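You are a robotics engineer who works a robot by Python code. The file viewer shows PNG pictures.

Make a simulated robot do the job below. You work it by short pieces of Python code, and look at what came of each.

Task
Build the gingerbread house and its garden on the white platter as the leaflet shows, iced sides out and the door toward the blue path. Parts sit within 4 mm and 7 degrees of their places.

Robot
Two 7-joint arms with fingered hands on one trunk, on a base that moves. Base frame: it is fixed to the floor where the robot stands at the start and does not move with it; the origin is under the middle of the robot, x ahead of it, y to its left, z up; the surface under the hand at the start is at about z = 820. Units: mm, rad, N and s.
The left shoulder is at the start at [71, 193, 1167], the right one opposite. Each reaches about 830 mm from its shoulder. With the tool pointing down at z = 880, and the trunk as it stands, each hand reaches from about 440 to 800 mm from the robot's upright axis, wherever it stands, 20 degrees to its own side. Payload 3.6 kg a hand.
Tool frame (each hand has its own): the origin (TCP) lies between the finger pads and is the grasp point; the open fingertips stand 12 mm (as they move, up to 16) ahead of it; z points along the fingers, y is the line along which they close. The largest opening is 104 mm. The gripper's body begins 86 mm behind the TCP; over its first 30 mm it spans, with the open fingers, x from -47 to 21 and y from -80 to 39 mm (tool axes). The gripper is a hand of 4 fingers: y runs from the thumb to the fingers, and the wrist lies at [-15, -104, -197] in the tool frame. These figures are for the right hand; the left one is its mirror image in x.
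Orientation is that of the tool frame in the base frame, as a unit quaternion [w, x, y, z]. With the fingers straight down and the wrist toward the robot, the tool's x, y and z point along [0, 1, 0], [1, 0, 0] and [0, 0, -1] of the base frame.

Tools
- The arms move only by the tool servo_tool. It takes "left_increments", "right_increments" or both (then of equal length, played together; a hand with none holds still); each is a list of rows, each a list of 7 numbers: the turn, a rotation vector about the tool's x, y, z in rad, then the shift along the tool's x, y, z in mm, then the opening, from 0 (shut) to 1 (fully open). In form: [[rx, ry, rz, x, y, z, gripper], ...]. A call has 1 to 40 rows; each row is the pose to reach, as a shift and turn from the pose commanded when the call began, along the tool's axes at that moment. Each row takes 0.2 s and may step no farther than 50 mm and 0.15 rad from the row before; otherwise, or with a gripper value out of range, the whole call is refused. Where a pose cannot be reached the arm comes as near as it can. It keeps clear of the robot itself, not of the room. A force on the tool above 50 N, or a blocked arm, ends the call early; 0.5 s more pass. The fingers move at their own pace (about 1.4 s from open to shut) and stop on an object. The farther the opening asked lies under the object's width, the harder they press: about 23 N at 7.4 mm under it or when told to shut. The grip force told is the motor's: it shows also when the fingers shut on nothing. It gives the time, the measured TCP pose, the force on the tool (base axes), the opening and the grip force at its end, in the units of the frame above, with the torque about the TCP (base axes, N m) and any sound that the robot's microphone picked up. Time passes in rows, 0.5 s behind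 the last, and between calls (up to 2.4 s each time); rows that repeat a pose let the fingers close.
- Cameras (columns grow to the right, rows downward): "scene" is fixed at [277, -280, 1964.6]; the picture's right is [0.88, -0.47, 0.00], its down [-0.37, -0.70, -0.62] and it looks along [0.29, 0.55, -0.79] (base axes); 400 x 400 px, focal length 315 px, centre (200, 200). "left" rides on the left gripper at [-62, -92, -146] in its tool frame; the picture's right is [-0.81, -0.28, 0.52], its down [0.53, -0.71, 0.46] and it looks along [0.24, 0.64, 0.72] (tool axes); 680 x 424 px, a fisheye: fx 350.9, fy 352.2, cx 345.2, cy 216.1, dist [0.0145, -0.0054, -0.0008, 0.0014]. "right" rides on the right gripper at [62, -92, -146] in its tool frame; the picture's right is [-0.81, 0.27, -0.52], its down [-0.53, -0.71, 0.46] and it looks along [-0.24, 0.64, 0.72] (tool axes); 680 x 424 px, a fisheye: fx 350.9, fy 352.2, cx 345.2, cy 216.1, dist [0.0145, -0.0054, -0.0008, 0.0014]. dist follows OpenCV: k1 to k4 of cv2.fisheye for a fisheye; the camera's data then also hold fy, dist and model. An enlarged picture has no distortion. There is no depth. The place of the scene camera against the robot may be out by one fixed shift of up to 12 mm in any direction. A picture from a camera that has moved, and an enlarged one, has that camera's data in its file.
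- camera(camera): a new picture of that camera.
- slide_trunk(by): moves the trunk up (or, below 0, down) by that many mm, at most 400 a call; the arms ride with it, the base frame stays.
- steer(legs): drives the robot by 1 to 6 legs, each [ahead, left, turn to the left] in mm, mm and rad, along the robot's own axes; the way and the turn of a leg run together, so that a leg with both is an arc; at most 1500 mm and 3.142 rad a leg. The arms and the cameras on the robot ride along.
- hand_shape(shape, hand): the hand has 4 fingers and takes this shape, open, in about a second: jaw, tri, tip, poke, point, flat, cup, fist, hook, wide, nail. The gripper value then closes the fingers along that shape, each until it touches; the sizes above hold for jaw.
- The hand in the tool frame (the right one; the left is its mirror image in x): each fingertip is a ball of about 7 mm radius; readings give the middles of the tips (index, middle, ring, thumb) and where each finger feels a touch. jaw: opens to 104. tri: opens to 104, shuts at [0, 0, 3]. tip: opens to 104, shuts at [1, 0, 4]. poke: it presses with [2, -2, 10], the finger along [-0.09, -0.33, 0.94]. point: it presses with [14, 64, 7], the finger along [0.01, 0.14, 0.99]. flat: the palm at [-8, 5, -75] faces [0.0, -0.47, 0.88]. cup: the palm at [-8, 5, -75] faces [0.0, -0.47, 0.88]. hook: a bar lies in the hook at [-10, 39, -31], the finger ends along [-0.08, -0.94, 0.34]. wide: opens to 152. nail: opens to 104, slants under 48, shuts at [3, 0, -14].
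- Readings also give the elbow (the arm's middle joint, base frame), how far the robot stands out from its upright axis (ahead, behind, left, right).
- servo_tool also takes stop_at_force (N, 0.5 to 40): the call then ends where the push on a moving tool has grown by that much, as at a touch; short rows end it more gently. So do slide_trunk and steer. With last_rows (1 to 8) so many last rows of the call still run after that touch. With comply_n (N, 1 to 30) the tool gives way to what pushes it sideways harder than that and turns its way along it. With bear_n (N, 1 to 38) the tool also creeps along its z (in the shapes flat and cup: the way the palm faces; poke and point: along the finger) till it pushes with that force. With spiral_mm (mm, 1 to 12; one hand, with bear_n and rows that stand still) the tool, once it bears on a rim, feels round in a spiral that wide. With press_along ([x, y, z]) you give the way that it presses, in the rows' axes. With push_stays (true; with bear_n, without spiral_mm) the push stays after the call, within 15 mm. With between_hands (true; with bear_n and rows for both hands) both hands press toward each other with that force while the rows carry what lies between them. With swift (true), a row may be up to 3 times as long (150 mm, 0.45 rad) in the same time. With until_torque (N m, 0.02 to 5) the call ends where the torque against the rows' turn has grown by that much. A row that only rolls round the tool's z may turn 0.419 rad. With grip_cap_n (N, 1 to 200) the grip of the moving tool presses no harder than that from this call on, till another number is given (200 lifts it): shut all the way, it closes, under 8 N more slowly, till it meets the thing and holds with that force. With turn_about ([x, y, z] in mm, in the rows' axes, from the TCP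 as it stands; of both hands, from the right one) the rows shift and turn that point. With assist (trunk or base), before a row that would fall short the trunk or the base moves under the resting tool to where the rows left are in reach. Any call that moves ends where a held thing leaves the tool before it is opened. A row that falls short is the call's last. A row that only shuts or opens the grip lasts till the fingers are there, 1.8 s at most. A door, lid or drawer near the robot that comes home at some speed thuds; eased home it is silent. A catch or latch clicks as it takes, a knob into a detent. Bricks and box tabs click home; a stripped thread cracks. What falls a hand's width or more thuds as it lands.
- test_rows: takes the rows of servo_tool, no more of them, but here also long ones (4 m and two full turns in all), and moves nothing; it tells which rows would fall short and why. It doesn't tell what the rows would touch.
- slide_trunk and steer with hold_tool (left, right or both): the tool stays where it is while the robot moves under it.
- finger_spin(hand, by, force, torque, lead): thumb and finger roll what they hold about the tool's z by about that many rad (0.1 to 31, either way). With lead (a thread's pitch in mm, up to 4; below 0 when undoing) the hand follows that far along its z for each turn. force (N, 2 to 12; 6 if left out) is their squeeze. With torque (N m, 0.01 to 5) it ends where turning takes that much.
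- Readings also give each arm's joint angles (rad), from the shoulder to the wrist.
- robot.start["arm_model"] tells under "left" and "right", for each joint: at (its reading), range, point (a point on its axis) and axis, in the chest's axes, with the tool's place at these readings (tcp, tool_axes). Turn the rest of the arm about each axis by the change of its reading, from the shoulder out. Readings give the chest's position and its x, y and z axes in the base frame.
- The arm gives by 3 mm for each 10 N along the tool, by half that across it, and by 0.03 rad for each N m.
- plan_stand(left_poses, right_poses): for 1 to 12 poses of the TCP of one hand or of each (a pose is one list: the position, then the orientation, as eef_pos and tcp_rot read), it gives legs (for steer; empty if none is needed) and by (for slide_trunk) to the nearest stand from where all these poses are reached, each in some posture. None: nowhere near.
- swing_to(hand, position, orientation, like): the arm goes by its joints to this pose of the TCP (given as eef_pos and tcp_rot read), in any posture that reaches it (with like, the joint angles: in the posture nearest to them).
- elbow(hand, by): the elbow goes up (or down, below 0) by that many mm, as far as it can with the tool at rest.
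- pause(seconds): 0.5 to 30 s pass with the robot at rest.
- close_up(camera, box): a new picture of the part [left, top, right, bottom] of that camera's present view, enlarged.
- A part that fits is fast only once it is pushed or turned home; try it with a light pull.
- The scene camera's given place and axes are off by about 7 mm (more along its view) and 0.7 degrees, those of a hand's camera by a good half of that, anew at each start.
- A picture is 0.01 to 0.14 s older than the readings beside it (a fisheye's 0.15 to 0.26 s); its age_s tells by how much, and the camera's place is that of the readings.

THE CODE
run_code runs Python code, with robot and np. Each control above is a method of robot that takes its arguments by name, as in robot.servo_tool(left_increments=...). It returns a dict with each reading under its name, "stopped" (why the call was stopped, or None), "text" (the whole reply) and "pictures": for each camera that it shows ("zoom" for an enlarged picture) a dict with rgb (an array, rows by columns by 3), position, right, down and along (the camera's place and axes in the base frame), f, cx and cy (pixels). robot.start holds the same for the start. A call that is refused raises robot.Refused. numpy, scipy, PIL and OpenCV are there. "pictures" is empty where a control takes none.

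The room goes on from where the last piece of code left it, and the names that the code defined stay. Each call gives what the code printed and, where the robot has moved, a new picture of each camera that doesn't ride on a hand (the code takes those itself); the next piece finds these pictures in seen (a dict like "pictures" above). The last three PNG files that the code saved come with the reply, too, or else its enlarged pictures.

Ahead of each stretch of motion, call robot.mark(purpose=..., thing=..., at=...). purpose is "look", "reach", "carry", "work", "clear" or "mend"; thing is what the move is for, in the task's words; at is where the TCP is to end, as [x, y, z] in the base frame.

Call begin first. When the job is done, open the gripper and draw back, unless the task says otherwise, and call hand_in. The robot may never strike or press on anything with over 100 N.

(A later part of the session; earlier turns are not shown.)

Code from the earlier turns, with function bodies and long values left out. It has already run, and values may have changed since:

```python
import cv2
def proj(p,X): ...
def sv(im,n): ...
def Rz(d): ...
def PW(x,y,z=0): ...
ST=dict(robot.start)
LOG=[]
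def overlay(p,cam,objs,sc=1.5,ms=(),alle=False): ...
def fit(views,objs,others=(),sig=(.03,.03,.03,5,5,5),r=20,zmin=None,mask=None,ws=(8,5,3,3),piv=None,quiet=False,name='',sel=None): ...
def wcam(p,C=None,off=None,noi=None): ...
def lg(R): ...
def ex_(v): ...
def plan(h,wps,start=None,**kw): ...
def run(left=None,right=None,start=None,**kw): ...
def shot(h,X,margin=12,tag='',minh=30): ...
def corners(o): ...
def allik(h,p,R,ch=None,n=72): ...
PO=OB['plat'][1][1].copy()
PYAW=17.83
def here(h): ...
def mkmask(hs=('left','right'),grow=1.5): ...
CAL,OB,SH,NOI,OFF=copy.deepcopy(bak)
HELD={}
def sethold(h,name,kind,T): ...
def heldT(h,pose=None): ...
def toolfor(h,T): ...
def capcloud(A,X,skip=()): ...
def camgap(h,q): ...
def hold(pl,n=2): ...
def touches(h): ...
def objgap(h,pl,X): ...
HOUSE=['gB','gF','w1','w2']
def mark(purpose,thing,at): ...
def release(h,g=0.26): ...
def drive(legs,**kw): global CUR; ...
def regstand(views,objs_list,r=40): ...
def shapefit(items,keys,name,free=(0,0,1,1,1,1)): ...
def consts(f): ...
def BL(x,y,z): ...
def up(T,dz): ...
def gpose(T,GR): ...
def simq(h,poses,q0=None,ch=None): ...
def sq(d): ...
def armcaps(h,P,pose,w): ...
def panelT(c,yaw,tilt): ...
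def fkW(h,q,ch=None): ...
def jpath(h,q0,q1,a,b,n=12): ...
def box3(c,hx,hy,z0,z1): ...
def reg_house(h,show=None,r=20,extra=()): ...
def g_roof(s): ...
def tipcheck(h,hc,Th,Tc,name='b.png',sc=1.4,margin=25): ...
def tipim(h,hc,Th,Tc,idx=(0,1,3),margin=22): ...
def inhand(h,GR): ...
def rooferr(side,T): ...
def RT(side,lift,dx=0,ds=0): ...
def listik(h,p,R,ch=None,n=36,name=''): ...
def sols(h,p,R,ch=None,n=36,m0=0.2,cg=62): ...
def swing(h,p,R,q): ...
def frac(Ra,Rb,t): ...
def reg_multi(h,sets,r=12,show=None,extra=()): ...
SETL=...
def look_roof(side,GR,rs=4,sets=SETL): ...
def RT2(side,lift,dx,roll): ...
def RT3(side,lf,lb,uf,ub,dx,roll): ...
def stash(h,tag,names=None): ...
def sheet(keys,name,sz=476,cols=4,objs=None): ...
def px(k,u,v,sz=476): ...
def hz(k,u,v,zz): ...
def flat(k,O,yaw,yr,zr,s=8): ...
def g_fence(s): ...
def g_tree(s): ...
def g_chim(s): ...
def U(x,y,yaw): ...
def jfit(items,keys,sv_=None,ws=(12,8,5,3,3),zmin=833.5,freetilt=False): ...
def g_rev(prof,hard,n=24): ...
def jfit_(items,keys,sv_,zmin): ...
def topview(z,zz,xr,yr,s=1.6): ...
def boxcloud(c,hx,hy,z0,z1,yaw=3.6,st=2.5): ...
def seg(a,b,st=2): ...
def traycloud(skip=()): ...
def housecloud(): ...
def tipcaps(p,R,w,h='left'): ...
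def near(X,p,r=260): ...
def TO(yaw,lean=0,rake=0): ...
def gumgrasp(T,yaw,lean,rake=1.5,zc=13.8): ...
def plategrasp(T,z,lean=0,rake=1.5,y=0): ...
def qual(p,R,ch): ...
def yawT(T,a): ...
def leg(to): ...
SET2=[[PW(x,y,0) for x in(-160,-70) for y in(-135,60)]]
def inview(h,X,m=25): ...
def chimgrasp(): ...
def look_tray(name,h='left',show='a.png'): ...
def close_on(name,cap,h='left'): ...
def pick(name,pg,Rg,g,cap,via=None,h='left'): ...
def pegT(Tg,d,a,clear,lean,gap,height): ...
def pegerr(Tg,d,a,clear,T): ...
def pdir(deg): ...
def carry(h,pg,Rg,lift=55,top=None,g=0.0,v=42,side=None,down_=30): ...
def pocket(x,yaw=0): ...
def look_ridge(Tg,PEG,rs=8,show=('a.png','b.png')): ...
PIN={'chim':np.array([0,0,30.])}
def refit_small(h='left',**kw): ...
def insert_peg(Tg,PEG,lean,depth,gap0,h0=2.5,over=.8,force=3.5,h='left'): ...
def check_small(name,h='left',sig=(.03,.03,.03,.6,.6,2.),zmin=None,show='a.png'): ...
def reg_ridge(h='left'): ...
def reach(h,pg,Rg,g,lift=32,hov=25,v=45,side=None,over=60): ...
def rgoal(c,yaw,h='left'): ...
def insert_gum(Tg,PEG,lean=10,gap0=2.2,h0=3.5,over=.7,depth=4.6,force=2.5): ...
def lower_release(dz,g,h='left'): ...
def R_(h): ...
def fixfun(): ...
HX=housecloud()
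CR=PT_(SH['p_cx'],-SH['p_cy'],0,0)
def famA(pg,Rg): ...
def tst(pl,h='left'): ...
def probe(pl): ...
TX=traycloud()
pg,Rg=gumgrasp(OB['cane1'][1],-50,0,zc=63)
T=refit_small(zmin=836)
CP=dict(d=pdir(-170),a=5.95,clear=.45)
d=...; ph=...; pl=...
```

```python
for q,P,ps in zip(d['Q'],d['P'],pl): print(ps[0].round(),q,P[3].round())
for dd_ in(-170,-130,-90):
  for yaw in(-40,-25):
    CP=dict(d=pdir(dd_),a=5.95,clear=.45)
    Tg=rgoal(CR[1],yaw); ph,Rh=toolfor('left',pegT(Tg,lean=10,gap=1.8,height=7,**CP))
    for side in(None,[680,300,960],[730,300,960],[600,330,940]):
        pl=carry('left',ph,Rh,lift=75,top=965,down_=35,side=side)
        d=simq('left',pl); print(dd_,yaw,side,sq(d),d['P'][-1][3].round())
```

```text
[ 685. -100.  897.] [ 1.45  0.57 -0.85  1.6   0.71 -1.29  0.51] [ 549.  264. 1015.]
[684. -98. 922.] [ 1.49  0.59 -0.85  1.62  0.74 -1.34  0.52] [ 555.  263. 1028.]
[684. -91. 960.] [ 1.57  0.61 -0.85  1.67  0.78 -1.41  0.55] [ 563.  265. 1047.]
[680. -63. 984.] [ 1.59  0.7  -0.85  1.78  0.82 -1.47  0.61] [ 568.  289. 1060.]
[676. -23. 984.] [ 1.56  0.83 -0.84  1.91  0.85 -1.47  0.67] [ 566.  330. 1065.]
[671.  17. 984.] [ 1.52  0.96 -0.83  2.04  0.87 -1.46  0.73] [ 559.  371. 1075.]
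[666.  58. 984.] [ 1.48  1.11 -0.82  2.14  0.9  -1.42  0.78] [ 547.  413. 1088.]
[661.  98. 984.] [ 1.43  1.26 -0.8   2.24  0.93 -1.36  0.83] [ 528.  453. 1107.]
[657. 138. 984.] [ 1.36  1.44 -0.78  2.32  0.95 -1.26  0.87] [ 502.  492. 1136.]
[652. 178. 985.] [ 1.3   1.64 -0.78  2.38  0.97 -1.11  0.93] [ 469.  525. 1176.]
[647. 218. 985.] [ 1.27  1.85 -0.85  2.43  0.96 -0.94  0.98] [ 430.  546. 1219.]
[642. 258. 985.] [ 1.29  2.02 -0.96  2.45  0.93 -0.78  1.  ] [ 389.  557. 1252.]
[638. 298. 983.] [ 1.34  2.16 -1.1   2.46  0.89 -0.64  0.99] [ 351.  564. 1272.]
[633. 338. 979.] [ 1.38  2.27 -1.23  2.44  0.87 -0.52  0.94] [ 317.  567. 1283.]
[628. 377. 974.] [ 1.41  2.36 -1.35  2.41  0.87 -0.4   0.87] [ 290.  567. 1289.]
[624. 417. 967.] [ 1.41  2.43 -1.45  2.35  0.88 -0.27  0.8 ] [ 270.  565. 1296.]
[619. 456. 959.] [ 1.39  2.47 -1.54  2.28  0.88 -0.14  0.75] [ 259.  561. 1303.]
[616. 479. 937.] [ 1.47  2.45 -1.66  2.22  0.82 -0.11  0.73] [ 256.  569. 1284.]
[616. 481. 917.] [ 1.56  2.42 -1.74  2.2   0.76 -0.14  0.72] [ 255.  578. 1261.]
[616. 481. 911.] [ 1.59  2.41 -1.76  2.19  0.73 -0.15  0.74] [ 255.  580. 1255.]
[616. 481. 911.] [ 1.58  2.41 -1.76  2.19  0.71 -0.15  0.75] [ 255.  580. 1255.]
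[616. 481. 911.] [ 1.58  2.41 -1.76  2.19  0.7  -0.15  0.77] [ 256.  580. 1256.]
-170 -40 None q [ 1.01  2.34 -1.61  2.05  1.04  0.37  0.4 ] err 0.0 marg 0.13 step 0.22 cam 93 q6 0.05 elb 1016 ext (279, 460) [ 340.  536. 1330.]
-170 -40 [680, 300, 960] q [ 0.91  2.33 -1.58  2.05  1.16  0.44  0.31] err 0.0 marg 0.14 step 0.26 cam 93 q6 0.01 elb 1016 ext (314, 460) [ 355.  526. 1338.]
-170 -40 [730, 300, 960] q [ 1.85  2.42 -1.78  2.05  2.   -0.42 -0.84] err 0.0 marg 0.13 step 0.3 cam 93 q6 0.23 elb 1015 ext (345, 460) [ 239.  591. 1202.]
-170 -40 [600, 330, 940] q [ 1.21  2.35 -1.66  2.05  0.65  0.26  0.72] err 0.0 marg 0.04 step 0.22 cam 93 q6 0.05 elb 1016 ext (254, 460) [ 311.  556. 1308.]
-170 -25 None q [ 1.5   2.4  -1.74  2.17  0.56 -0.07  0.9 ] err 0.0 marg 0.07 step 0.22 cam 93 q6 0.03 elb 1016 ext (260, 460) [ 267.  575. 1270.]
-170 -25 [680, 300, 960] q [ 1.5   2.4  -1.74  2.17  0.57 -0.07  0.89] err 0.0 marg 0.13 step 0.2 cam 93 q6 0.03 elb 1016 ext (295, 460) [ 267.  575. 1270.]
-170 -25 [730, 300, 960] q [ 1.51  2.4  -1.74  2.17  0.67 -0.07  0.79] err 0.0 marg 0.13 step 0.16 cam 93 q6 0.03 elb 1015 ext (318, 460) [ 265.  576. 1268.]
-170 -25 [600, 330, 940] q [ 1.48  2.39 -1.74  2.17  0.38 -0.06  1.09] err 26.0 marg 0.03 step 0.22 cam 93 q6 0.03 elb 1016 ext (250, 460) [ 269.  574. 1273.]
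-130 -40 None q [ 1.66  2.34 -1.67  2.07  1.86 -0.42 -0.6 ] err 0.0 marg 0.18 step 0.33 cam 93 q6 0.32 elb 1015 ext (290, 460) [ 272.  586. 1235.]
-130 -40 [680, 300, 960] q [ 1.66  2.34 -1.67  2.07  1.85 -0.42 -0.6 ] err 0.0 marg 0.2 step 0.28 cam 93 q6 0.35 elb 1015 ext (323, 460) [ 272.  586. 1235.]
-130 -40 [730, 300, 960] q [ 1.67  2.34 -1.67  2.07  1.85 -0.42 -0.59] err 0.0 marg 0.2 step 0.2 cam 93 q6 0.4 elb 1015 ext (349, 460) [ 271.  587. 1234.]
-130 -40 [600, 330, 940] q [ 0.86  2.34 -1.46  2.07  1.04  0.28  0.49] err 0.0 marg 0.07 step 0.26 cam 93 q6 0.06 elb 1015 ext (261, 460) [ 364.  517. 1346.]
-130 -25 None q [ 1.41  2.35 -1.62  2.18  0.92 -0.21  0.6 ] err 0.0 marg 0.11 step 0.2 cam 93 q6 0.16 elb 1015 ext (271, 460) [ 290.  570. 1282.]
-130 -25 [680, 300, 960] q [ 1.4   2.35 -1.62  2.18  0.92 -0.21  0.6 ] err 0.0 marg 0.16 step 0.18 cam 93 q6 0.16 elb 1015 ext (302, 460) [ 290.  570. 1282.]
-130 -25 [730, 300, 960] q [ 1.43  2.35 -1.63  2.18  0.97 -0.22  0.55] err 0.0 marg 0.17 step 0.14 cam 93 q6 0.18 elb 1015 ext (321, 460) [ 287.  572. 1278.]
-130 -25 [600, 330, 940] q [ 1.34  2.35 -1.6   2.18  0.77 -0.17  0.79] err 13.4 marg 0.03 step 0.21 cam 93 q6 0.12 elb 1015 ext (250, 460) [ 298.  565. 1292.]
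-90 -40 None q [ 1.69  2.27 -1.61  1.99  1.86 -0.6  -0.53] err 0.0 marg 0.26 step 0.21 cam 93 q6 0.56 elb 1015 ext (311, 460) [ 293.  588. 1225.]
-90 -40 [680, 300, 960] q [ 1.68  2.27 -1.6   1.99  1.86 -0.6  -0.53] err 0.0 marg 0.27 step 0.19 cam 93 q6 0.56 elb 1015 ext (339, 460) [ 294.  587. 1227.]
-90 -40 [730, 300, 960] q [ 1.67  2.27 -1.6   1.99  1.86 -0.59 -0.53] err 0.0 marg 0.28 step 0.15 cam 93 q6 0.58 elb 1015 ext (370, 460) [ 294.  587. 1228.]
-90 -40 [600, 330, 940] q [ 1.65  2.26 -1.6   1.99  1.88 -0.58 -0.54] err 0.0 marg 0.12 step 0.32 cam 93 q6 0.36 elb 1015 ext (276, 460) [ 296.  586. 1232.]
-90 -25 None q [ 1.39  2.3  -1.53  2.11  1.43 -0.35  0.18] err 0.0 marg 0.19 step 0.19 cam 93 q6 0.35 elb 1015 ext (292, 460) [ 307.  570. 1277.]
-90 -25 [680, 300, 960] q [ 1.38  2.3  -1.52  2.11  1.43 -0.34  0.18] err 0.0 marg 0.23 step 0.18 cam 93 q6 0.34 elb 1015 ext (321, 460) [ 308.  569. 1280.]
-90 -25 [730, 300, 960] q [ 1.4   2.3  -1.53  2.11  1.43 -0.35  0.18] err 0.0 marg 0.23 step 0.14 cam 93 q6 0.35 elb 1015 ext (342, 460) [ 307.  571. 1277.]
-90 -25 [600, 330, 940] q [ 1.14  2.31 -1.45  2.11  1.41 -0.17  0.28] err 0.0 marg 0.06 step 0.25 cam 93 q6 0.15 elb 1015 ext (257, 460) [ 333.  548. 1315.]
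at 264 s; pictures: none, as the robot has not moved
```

```python
p0,R0=here('left'); q0=np.array(ST['left_joint angles'])
Q,E,dd=allik('left',p0,R0,n=144); m=(Q[:,5]<0)&(Q[:,0]>0.6)&(Q[:,1]>0.05)&(Q[:,1]<1.2)&(Q[:,2]>-1.2); Qs,Es=Q[m],E[m]
CP=dict(d=pdir(-130),a=5.95,clear=.45)
Tg=rgoal(CR[1],-28); ph,Rh=toolfor('left',pegT(Tg,lean=10,gap=1.8,height=7,**CP))
def canepath(xm,zm):
    w=[(p0+[-2,0,24],R0,0,6),(p0+[-2,8,52],R0,0,16),(np.array([min(xm,745),45,zm+14]),frac(R0,Rh,.2),0,60),(np.array([xm,290,zm]),frac(R0,Rh,.6),0,90),(ph+[0,0,22],Rh,0,16),(ph,Rh,0)]
    return hold(plan('left',w,v=42,w=.12,acc=2.5,dec=3))
for ez in(1012,990,970,955):
    q=Qs[np.abs(Es[:,2]-ez).argmin()]
    for xm,zm in((670,940),(730,930),(790,930)):
        pl=canepath(xm,zm); d=simq('left',pl,q0=q); print(ez,q,xm,zm,sq(d),d['P'][-1][3].round())
```

```text
1012 [ 1.42  0.56 -0.83  1.59  0.68 -1.28  0.5 ] 670 940 q [ 1.29  2.35 -1.58  2.16  0.92 -0.11  0.61] err 0.0 marg 0.18 step 0.2 cam 93 q6 0.07 elb 1014 ext (306, 460) [ 304.  561. 1299.]
1012 [ 1.42  0.56 -0.83  1.59  0.68 -1.28  0.5 ] 730 930 q [ 1.31  2.35 -1.59  2.16  0.99 -0.12  0.54] err 0.0 marg 0.18 step 0.16 cam 93 q6 0.07 elb 1014 ext (330, 460) [ 301.  563. 1296.]
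1012 [ 1.42  0.56 -0.83  1.59  0.68 -1.28  0.5 ] 790 930 q [ 1.34  2.35 -1.6   2.16  1.07 -0.14  0.44] err 0.0 marg 0.19 step 0.15 cam 93 q6 0.08 elb 1014 ext (332, 460) [ 298.  565. 1292.]
990 [ 1.35  0.5  -0.7   1.59  0.62 -1.34  0.42] 670 940 q [ 1.27  2.35 -1.58  2.16  0.8  -0.09  0.74] err 0.0 marg 0.17 step 0.25 cam 93 q6 0.06 elb 995 ext (306, 460) [ 307.  559. 1303.]
990 [ 1.35  0.5  -0.7   1.59  0.62 -1.34  0.42] 730 930 q [ 1.28  2.35 -1.58  2.16  0.89 -0.1   0.64] err 0.0 marg 0.18 step 0.23 cam 93 q6 0.06 elb 995 ext (330, 460) [ 305.  560. 1300.]
990 [ 1.35  0.5  -0.7   1.59  0.62 -1.34  0.42] 790 930 q [ 1.31  2.35 -1.59  2.16  1.   -0.12  0.53] err 0.0 marg 0.19 step 0.21 cam 93 q6 0.07 elb 995 ext (332, 460) [ 301.  563. 1296.]
970 [ 1.29  0.43 -0.58  1.59  0.55 -1.39  0.33] 670 940 q [ 1.25  2.35 -1.57  2.16  0.73 -0.08  0.82] err 0.0 marg 0.17 step 0.35 cam 93 q6 0.05 elb 978 ext (306, 460) [ 308.  558. 1305.]
970 [ 1.29  0.43 -0.58  1.59  0.55 -1.39  0.33] 730 930 q [ 1.27  2.35 -1.58  2.16  0.82 -0.09  0.72] err 0.0 marg 0.18 step 0.32 cam 93 q6 0.05 elb 978 ext (330, 460) [ 306.  559. 1302.]
970 [ 1.29  0.43 -0.58  1.59  0.55 -1.39  0.33] 790 930 q [ 1.3   2.35 -1.59  2.16  0.95 -0.11  0.58] err 0.0 marg 0.19 step 0.34 cam 93 q6 0.06 elb 978 ext (332, 460) [ 303.  562. 1298.]
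955 [ 1.23  0.32 -0.43  1.59  0.44 -1.46  0.22] 670 940 q [-0.35  0.58  1.29  2.16  1.16 -1.28 -0.33] err 0.0 marg 0.24 step 0.53 cam 87 q6 1.15 elb 959 ext (306, 460) [243. 544. 991.]
955 [ 1.23  0.32 -0.43  1.59  0.44 -1.46  0.22] 730 930 q [-0.34  0.58  1.29  2.16  1.16 -1.28 -0.33] err 0.0 marg 0.33 step 0.37 cam 87 q6 1.1 elb 959 ext (330, 460) [243. 544. 990.]
955 [ 1.23  0.32 -0.43  1.59  0.44 -1.46  0.22] 790 930 q [-0.34  0.57  1.29  2.16  1.15 -1.29 -0.34] err 0.0 marg 0.34 step 0.4 cam 87 q6 1.05 elb 959 ext (332, 460) [244. 543. 989.]
at 264 s; pictures: none, as the robot has not moved
```

```python
LL=[L for L in LOG if 'left_joint angles' in L]
def byclock(t): return min(LL,key=lambda L:abs(L['clock']-t))
def replay(t0,t1,lift=55,dn=30):
    a,b=byclock(t0),byclock(t1); qa_,qb_=np.array(a['left_joint angles']),np.array(b['left_joint angles'])
    A,B=fkW('left',qa_),fkW('left',qb_); p,R=A; pg_,Rg_=B
    top=max(p[2]+lift,pg_[2]+dn); dv=pg_-p; L=np.linalg.norm(dv[:2]); u=np.r_[dv[:2]/L,0]; w1=p+[0,0,lift]; w2=np.r_[(pg_-u*min(170,.45*L))[:2],top]
    K=[(p,R),(w1+u*12,frac(R,Rg_,.06)),(w2,frac(R,Rg_,.8)),(pg_+[0,0,dn],Rg_),(pg_,Rg_)]; ps=[]
    for (a1,R1),(a2,R2) in zip(K,K[1:]):
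        n=max(2,int(np.linalg.norm(a2-a1)/20)); ps+=[(a1+(a2-a1)*t,frac(R1,R2,t)) for t in np.linspace(0,1,n+1)[1:]]
    d=simq('left',ps,q0=qa_); print(t0,t1,'from',qa_,'\n    real',qb_,b['left_elbow'],'\n    sim ',d['q'],d['P'][-1][3].round())
replay(194.8,198.4); replay(203.9,208.1,32,60); replay(210.9,215.4); replay(220.5,224.6,32,60); replay(228.6,233.3); replay(238.4,242.3,32,60); replay(215.4,217.7,0.1,0.1) if False else None
```

```text
194.8 198.4 from [ 0.8   1.16 -0.22  1.49  1.56 -1.06 -0.87] 
    real [ 0.    1.27  1.39  0.86  1.4  -1.88 -1.63] [431.7, 539.1, 1100.3] 
    sim  [-0.49  1.28  1.54  0.86  1.72 -1.73 -1.63] [ 415.  558. 1126.]
203.9 208.1 from [-0.75  1.34  1.51  0.69  2.04 -1.66 -1.73] 
    real [-0.97  2.2   1.1   1.49  2.04 -0.54 -0.81] [578.7, 348.9, 1170.6] 
    sim  [-0.87  2.23  0.93  1.49  2.18 -0.47 -0.9 ] [ 578.  342. 1185.]
210.9 215.4 from [-0.95  2.24  0.96  1.45  2.21 -0.45 -0.97] 
    real [-0.38  1.11  1.51  1.19  1.63 -1.74 -1.64] [378.3, 566.6, 1086.4] 
    sim  [-0.55  1.11  1.55  1.19  1.74 -1.66 -1.64] [ 368.  575. 1104.]
220.5 224.6 from [-0.95  1.25  1.57  0.87  2.13 -1.64 -1.77] 
    real [-1.16  2.37  1.31  0.85  2.31 -0.76 -1.33] [579.8, 296.7, 1132.4] 
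    sim  [-1.07  2.39  1.09  0.85  2.53 -0.71 -1.41] [ 584.  290. 1147.]
228.6 233.3 from [-1.17  2.36  1.24  0.89  2.3  -0.63 -1.2 ] 
    real [-0.41  1.03  1.56  1.31  1.65 -1.76 -1.59] [360.2, 568.3, 1077.8] 
    sim  [-0.58  1.03  1.59  1.31  1.77 -1.66 -1.61] [ 344.  580. 1097.]
238.4 242.3 from [-0.78  1.07  1.53  1.1   2.09 -1.58 -1.75] 
    real [-0.89  2.02  1.03  1.83  1.69 -0.51 -0.41] [560.1, 402.3, 1172.8] 
    sim  [-0.66  2.12  0.7   1.83  1.87 -0.35 -0.49] [ 563.  384. 1212.]
at 264 s; pictures: none, as the robot has not moved
```

```python
def look_plat(Tg,h='left',sets=None,rs=6,scene=True,zoom_=20):
    name,kind,_=HELD[h]; NOI.pop((h,ST['clock']),None)
    cL=(Tg[1]-PO)@Rz(PYAW)
    sets=sets or [[PW(x,y,z) for x in(-165,-55) for y in(max(-160,cL[1]-75),min(160,cL[1]+75)) for z in(0,)],[PW(x,y,z) for x in(-78,78) for y in(0,np.sign(cL[1])*130) for z in(0,80)]]
    reg_multi(h,sets,r=20)
    T=refit_small(h,rs=rs,show=None,others=[OB[n] for n in HOUSE])
    z=shot(h,np.vstack([corners((kind,T)),Tg[1]+[[14,14,0],[-14,-14,0],[14,-14,0],[-14,14,0]]]),margin=zoom_,minh=50)
    zs=shot('scene',np.vstack([corners((kind,T)),Tg[1]+[[25,25,0],[-25,-25,0],[25,-25,0],[-25,25,0]]]),margin=5,minh=30)
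    look_plat.z=(z,zs)
    sv(np.hstack([cv2.resize(overlay(v,wcam(v),[(kind,T),OB['plat']],1.4*680/v['rgb'].shape[0]),(900,900)) for v in(z,zs)]),'a.png')
    return T
CP=dict(d=pdir(-100),a=5.95,clear=.45)
Tg=rgoal(CR[1],-34); ph,Rh=toolfor('left',pegT(Tg,lean=10,gap=1.8,height=7,**CP))
pl=canepath(730,945); d=simq('left',pl); print(sq(d),tst(pl))
TX=traycloud(['cane1']); og=objgap('left',pl,np.vstack([TX,HX])); hg=[round(capcloud(tipcaps(ps[0],ps[1],6),np.vstack([TX,HX])[::2])[0]) for ps in pl]; print(og,hg)
assert min(og[3:])>=6 and min(hg)>8
mark('carry','candy cane',ph); run(left=pl)
T=look_plat(Tg); pegerr(Tg,T=T,**CP)
```

```text
q [ 1.49  2.3  -1.57  2.06  1.75 -0.39 -0.31] err 0.0 marg 0.25 step 0.16 cam 93 q6 0.38 elb 1015 ext (354, 460) every row is in reach
[4, 20, 42, 38, 27, 36, 42, 54, 52, 50, 47, 45, 49, 74, 90, 50, 17, 10, 12, 12, 12] [20, 38, 67, 81, 80, 86, 88, 94, 108, 105, 102, 100, 98, 106, 103, 69, 44, 27, 23, 23, 23]
t 268.0 rows 21 stopped: None left_mean force: [-0.21, 0.29, 0.05] | left_touch: [[-4.8, 3.7, 4.5], [4.9, 4.2, 4.8], -, [0.1, -4.8, 2.6]] | right_mean force: [0.51, -0.21, 0.19] | left joints allow a turn about the tool's z of: [3.142, 0.0]
left pos [625.71 475.94 911.96] F [0.2, -0.3, -0.5] T [0.01, 0.0, 0.0] w 2.6 gf 8.2 q [ 1.35  2.3  -1.53  2.06  1.88 -0.29 -0.39] elb [309.9, 564.4, 1286.6]
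   off target [-0.84  0.48  1.02] [ 0.3   0.19 -0.05]
register left n 1040 inl 0.75 hand is off its reading by [ 0.13 -0.4  -1.49] [-0.38  0.37  0.09]
fit held cane1 n 49 of 67 med 0.59 inl 0.78 rot [ 0.02 -0.18 -0.67] t [ 0.09  0.01 -0.27] sd [0.27 1.58 2.9 ] [1.33 0.37 1.31]
   axis in tool [-0.04  0.09 -0.99] pinch point off [-0.64 -0.48  0.47] turned by [1.18 3.38 4.58] tilt 13.6
   pinch centre in tool [-0.43  0.23  3.96] touch y 1.73 -> shift along view 0.27
   low edge: gap 5.74 side -0.10 height 6.22 | lean along 13.6 across -1.1 yaw -4.4 | centre off [0.76 5.07 7.62]
at 268 s; pictures: scene, a.png
```

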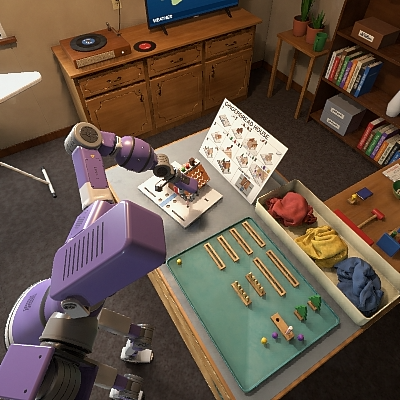

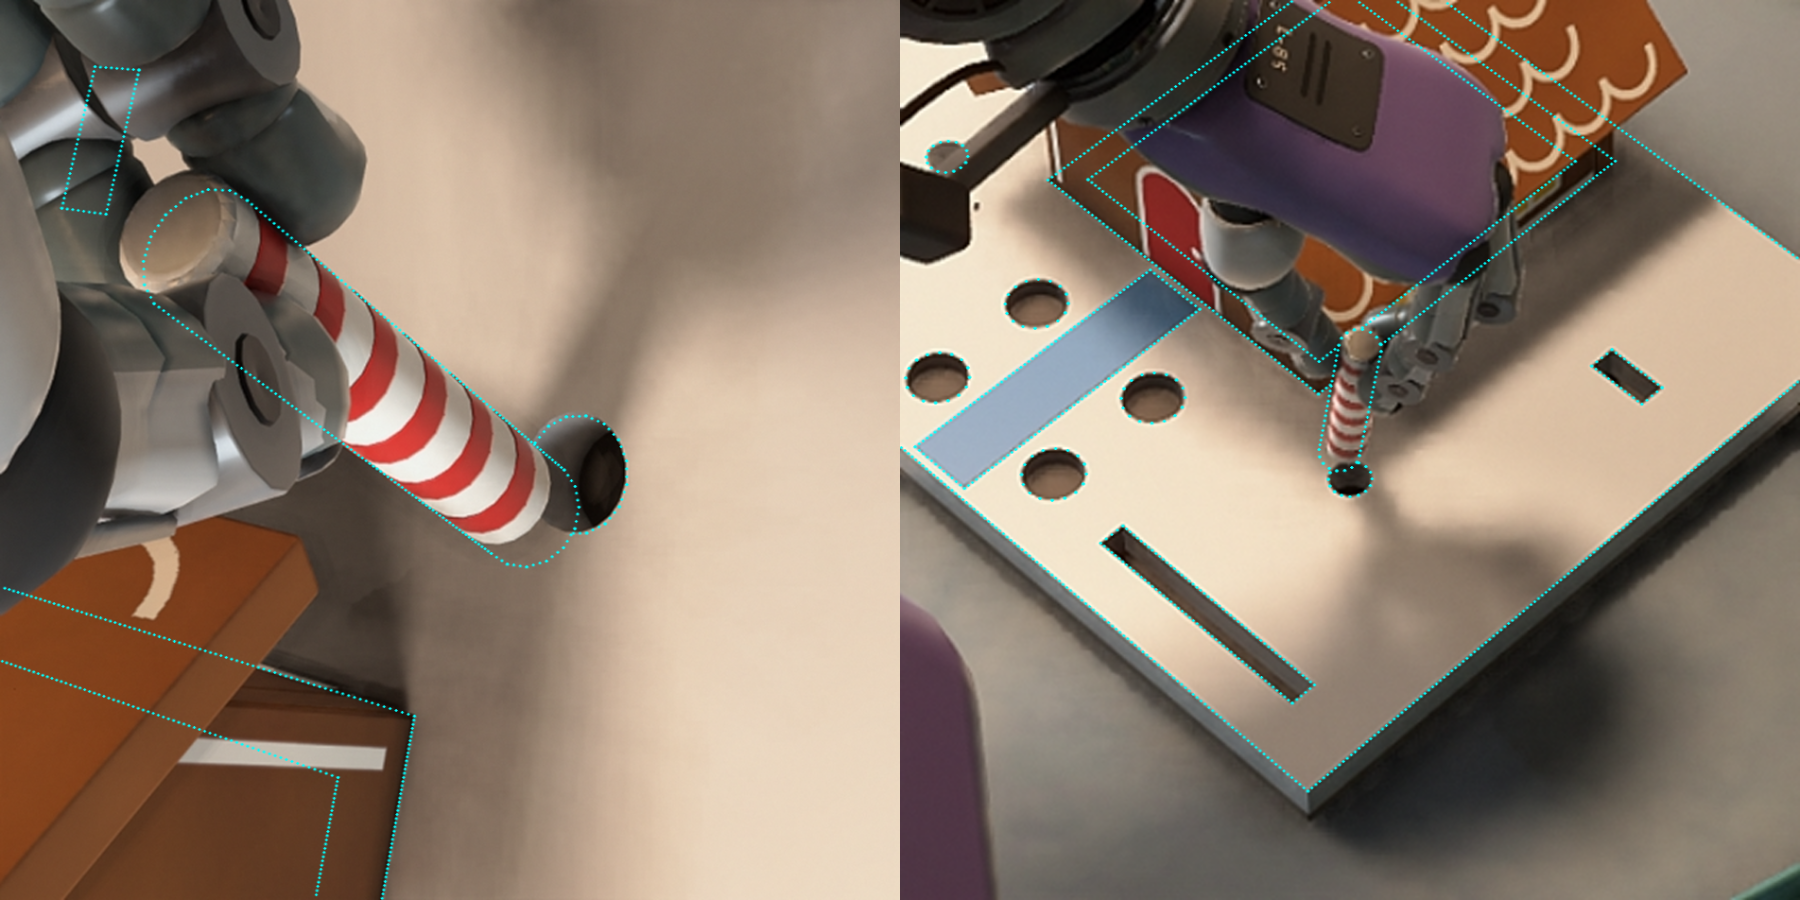

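```python
def fit2(h='left',axial=(0,2,4,-2),rs=3,show=True,zmin=None,sig=(.06,.06,.06,2,2,2),n=3,sel=None,sc_=True):
    name,kind,_=HELD[h]; T0=heldT(h); z,zs=look_plat.z; vs=[(z,wcam(z))]+([(zs,wcam(zs))] if sc_ else []); mk0=mkmask([h]); p,R=here(h); piv=p+R[:,2]*3.5
    mk=mk0 if zmin is None else (lambda cam,X,uv: mk0(cam,X,uv)|(X[:,2]<zmin))
    rng=np.random.default_rng(1); out=[]; oth=[OB[k] for k in HOUSE]
    for a in axial:
        for i in range(n):
            Q=ex_(rng.normal(size=3)*np.radians(rs)/2*(i>0))
            try: ob=fit(vs,[(kind,(Q@T0[0],Q@(T0[1]+T0[0][:,2]*a-piv)+piv))],mask=mk,r=0,ws=(12,8,5,3),quiet=True,sig=sig,others=oth,piv=piv,sel=sel); out.append((fit.score,ob))
            except Exception as e: pass
    out.sort(key=lambda o:-o[0]); print('   ',[(round(s,1),((o[0][1][1]-T0[1])@Rz(PYAW)).round(1).tolist()) for s,o in out[:5]])
    ob=fit(vs,out[0][1],mask=mk,r=0,ws=(4,3,3),sig=sig,others=oth,piv=piv,name='held '+name,sel=sel); T=ob[0][1]; sethold(h,name,kind,T)
    print('    pinch point in tool',HELD[h][2][0]@PIN[name]+HELD[h][2][1],'axis',HELD[h][2][0][:,2])
    if show: sv(np.hstack([cv2.resize(overlay(v,wcam(v),[(kind,T),OB['plat']],1.4*680/v['rgb'].shape[0]),(900,900)) for v in(z,zs)]),'a.png')
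    return T
look_plat.z=(look_plat.z[0],shot('scene',corners(('cane',heldT('left'))),margin=6,minh=20))
T=fit2(); pegerr(Tg,T=T,**CP)
```

```text
[(47.2, [1.7, -1.7, 3.7]), (47.0, [2.2, -1.6, 3.0]), (35.8, [1.2, 0.3, -2.8]), (33.6, [0.7, 0.3, -2.0]), (32.9, [0.7, 0.3, -1.9])]
fit held cane1 n 73 of 75 med 0.50 inl 0.84 rot [-0.01  0.02  0.44] t [ 0.21  0.01 -0.15] sd [0.22 1.11 2.86] [0.69 0.25 0.76]
    pinch point in tool [-0.15  1.75  0.57] axis [-0.05  0.08 -1.  ]
   low edge: gap 4.42 side 1.99 height 9.78 | lean along 13.5 across -2.1 yaw -3.7 | centre off [ 2.57  3.41 11.17]
at 268 s; pictures: a.png
```

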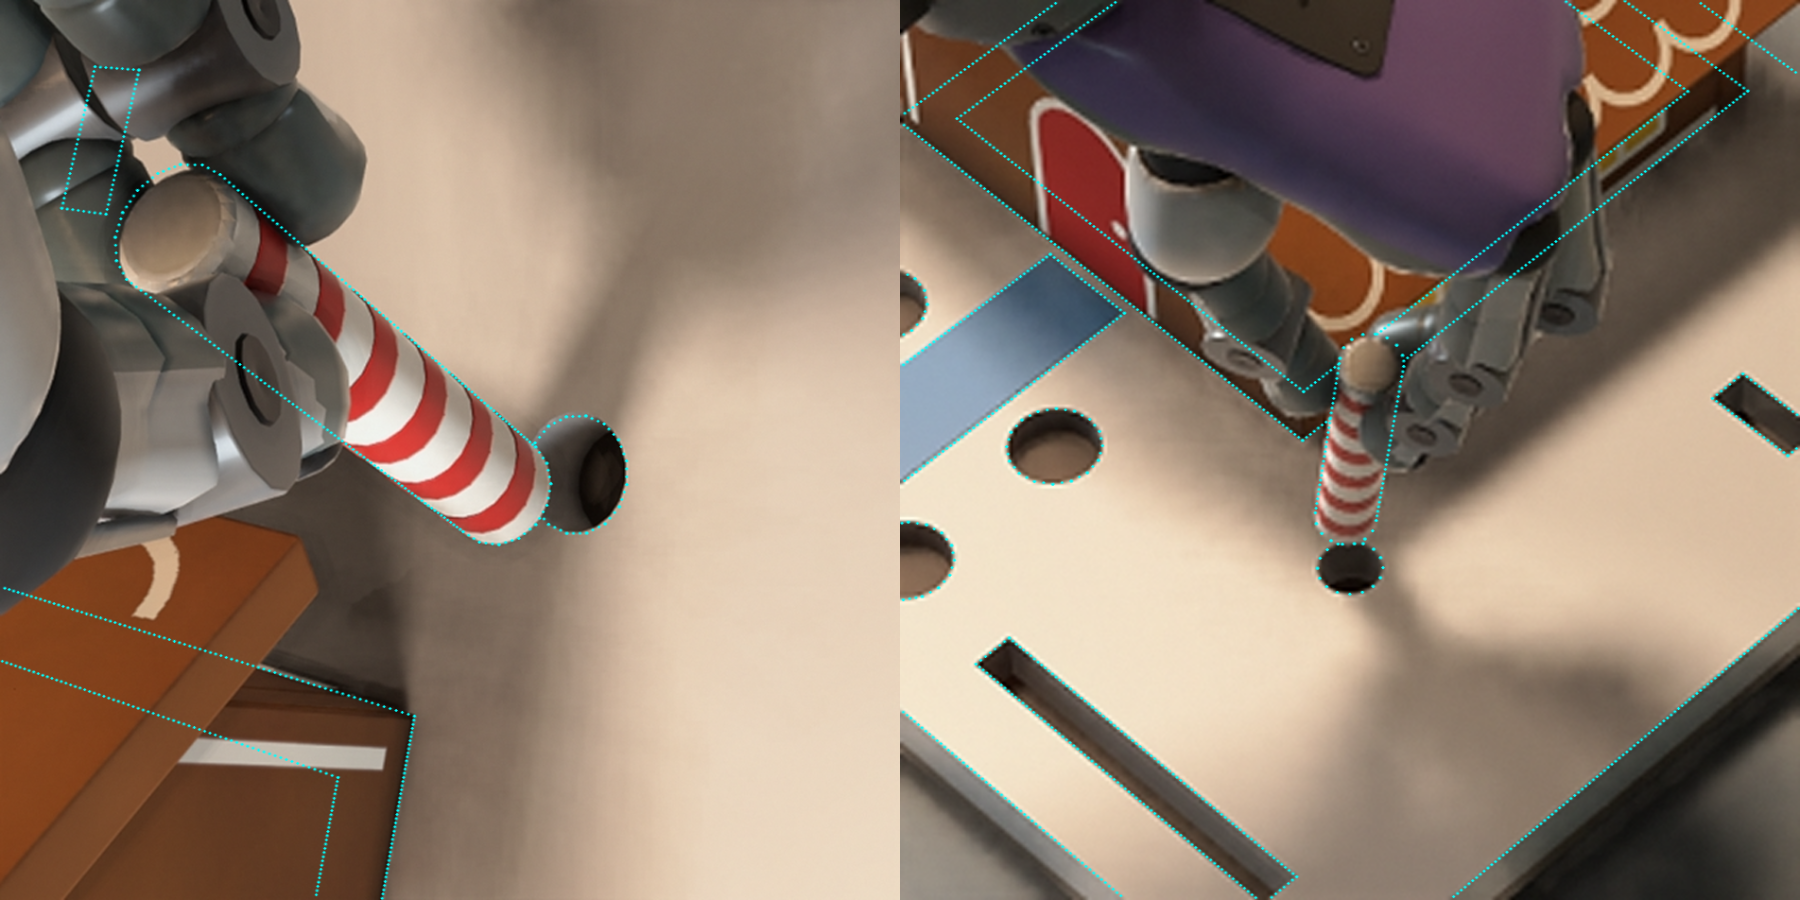

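```python
def holepic(cen,r,depths,name='a.png',h='left',rect_=None,mg=8):
    z=shot(h,cen+np.array([[r+3,r+3,0],[-r-3,-r-3,0],[r+3,-r-3,0],[-r-3,r+3,0]]),margin=mg,minh=30); cam=wcam(z); im=z['rgb'].astype(float); im=(255*(im/255)**.55).astype(np.uint8); s=1000/im.shape[0]; im=cv2.resize(im,None,fx=s,fy=s,interpolation=cv2.INTER_CUBIC)
    for dp,col in zip(depths,[(0,255,255),(255,0,0),(0,255,0),(255,255,0),(255,0,255)]):
        if rect_ is None: a=np.linspace(0,2*np.pi,48); X=cen+np.c_[r*np.cos(a),r*np.sin(a),0*a-dp]
        else:
            hx,hy=rect_; t=np.linspace(-1,1,30); L=np.vstack([np.c_[hx+0*t,hy*t],np.c_[-hx+0*t,hy*t],np.c_[hx*t[::3],hy+0*t[::3]],np.c_[hx*t[::3],-hy+0*t[::3]]]); X=cen+np.c_[L,0*L[:,0]-dp]@Rz(PYAW).T
        for u in proj(cam,X): cv2.circle(im,(int((u[0]+.5)*s),int((u[1]+.5)*s)),2,col,-1)
    sv(im,name)
holepic(CR[1],6.39,(0,8,10,12))
```

```text
at 268 s; pictures: a.png
```

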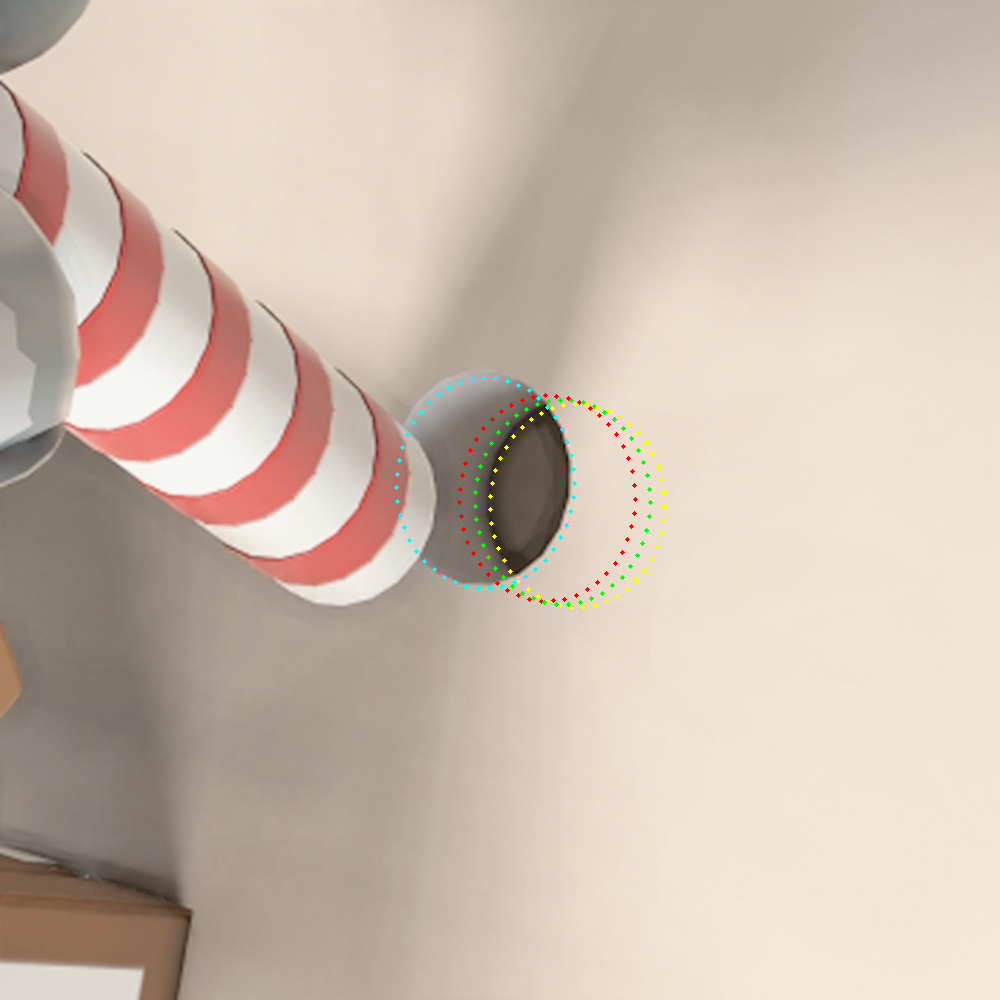

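```python
def insert_cane(Tg,PEG,lean=10,gap0=1.6,depth=11.3,force=3.5,h0=5.5):
    cl=PEG['clear']
    st=[(lean,gap0,h0),(lean,gap0,2.8),(lean,gap0,.8),(lean,gap0,-.6),(lean,gap0*.5,-1.3),(lean*.95,-.5,-1.8),(lean*.72,-.5,-2.3),(lean*.48,-.3,-2.9),(lean*.24,0,-3.7),(lean*.06,cl*.6,-5),(0,cl,-7.2),(0,cl,-9.4),(0,cl,-depth)]
    pl=[toolfor('left',pegT(Tg,lean=l,gap=g,height=z,**PEG))+(0.0,) for l,g,z in st]
    return run(left=pl,stop_at_force=force)
def relook(Tg,PEG=None,zmin=None,**kw):
    name,kind,_=HELD['left']; NOI.pop(('left',ST['clock']),None); cL=(Tg[1]-PO)@Rz(PYAW)
    sets=[[PW(x,y,0) for x in(-165,-55) for y in(max(-160,cL[1]-75),min(160,cL[1]+75))],[PW(x,y,z) for x in(-78,78) for y in(0,np.sign(cL[1])*130) for z in(0,80)]]
    reg_multi('left',sets,r=20); T=heldT('left')
    look_plat.z=(shot('left',np.vstack([corners((kind,T)),Tg[1]+[[10,10,0],[-10,-10,0],[10,-10,0],[-10,10,0]]]),margin=20,minh=50),shot('scene',corners((kind,T)),margin=6,minh=20))
    T=fit2(zmin=zmin,**kw)
    if PEG: pegerr(Tg,T=T,**PEG)
    else: print('ERR pos',(T[1]-Tg[1])@Rz(PYAW),'rot',np.degrees(lg(T[0]@Tg[0].T))@Rz(PYAW))
    return T
Tg=(yawT(Tg,-3.7)[0],Tg[1])
mark('carry','candy cane',toolfor('left',(Tg[0],Tg[1]-[0,0,12]))[0])
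r=insert_cane(Tg,CP)
T=relook(Tg,CP,zmin=838,axial=(0,2,-2))
```

```text
t 271.0 rows 13 stopped: None left_touch: [[-6.1, 3.9, 4.2], [4.9, 4.6, 4.6], -, [0.0, -4.7, 3.4]] | left joints allow a turn about the tool's z of: [2.793, -0.349]
left pos [624.26 486.4  891.  ] F [0.0, -0.6, 2.4] T [-0.01, -0.01, -0.02] w 2.4 gf 7.8 q [ 1.85  2.3  -1.81  1.86  2.22 -0.56 -0.84] elb [271.3, 590.5, 1194.7]
   off target [-0.52 -0.15  1.46] [ 0.21 -0.57 -0.11]
register left n 461 inl 0.83 hand is off its reading by [0.43 0.18 0.71] [-0.36  0.36  0.13]
    [(28.3, [-0.8, 0.2, -2.1]), (28.2, [-0.7, 0.2, -2.3]), (27.1, [-0.8, 0.3, -1.1]), (26.9, [-0.8, 0.2, -1.1]), (26.4, [-0.6, 0.1, 2.0])]
fit held cane1 n 47 of 49 med 0.50 inl 0.74 rot [0.01 0.05 0.14] t [ 0.05 -0.02 -0.02] sd [0.28 1.12 3.33] [0.76 0.2  1.14]
    pinch point in tool [0.32 2.21 2.74] axis [-0.04  0.1  -0.99]
   low edge: gap 0.35 side -0.67 height -11.26 | lean along 0.0 across 1.2 yaw 1.9 | centre off [ -0.68   0.02 -11.26]
at 271 s; pictures: scene, a.png
```

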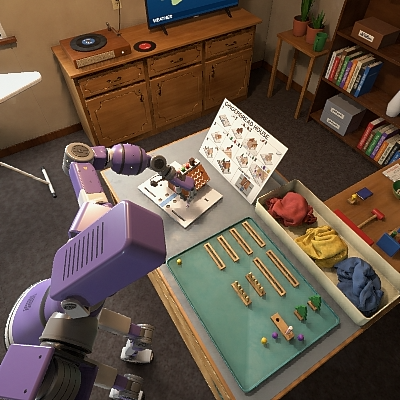

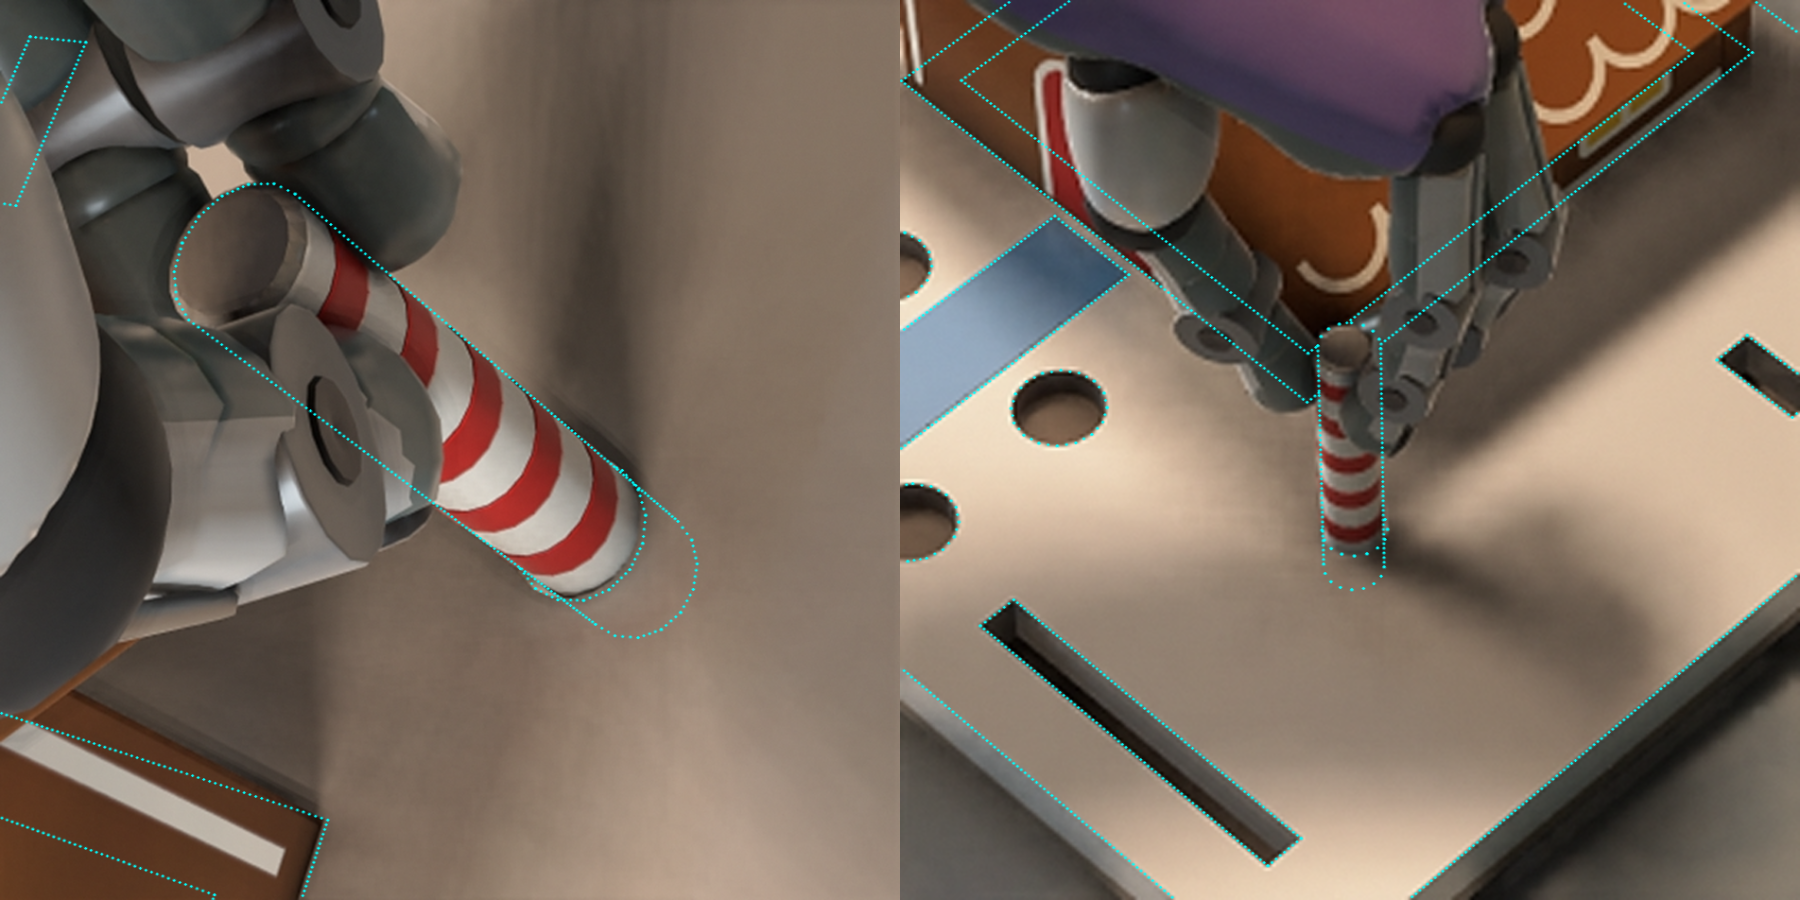

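```python
mark('clear','candy cane',here('left')[0]+[0,0,40]); release('left',.22)
OB['cane1']=('cane',(np.eye(3),CR[1]-[0,0,12])); HOUSE.append('cane1'); HX=housecloud()
check_small('cane1',zmin=838.5)
p0,R0=here('left')
for yaw in(-40,-25,-10):
    pg,Rg=gumgrasp(OB['cane2'][1],yaw,0,zc=62); 
    pl=reach('left',pg,Rg,.26,lift=34,hov=22,over=38,side=[715,300,975]); d=simq('left',pl+[(pg,Rg)])
    print(yaw,sq(d),d['P'][-1][3].round(),round(capcloud(tipcaps(pg,Rg,27),near(traycloud(['cane2']),pg))[0],1),tst(pl+[(pg,Rg,.26)]))
```

```text
released: w 24.5 touch None F [0.0, 0.6, -0.6]
fit cane1 n 77 of 93 med 0.57 inl 0.71 rot [-0.08 -0.05  0.17] t [0.04 0.13 0.62] sd [0.14 0.51 1.69] [0.41 0.12 0.42]
   cane1 off its place by [0.07 0.11 0.62] tilt 0.1
-40 q [ 1.69  0.48 -1.21  1.42  0.71 -1.22  0.86] err 0.0 marg 0.25 step 0.21 cam 93 q6 0.55 elb 1062 ext (355, 494) [ 561.  216. 1062.] 37.0 every row is in reach
-25 q [ 1.73  0.42 -1.28  1.39  0.63 -1.36  1.16] err 0.0 marg 0.25 step 0.25 cam 93 q6 0.51 elb 1069 ext (346, 498) [ 558.  196. 1069.] 34.3 every row is in reach
-10 q [ 1.8   0.35 -1.39  1.32  0.64 -1.48  1.43] err 0.0 marg 0.25 step 0.29 cam 93 q6 0.48 elb 1074 ext (339, 510) [ 554.  171. 1085.] 35.3 every row is in reach
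at 272 s; pictures: scene, a.png
```

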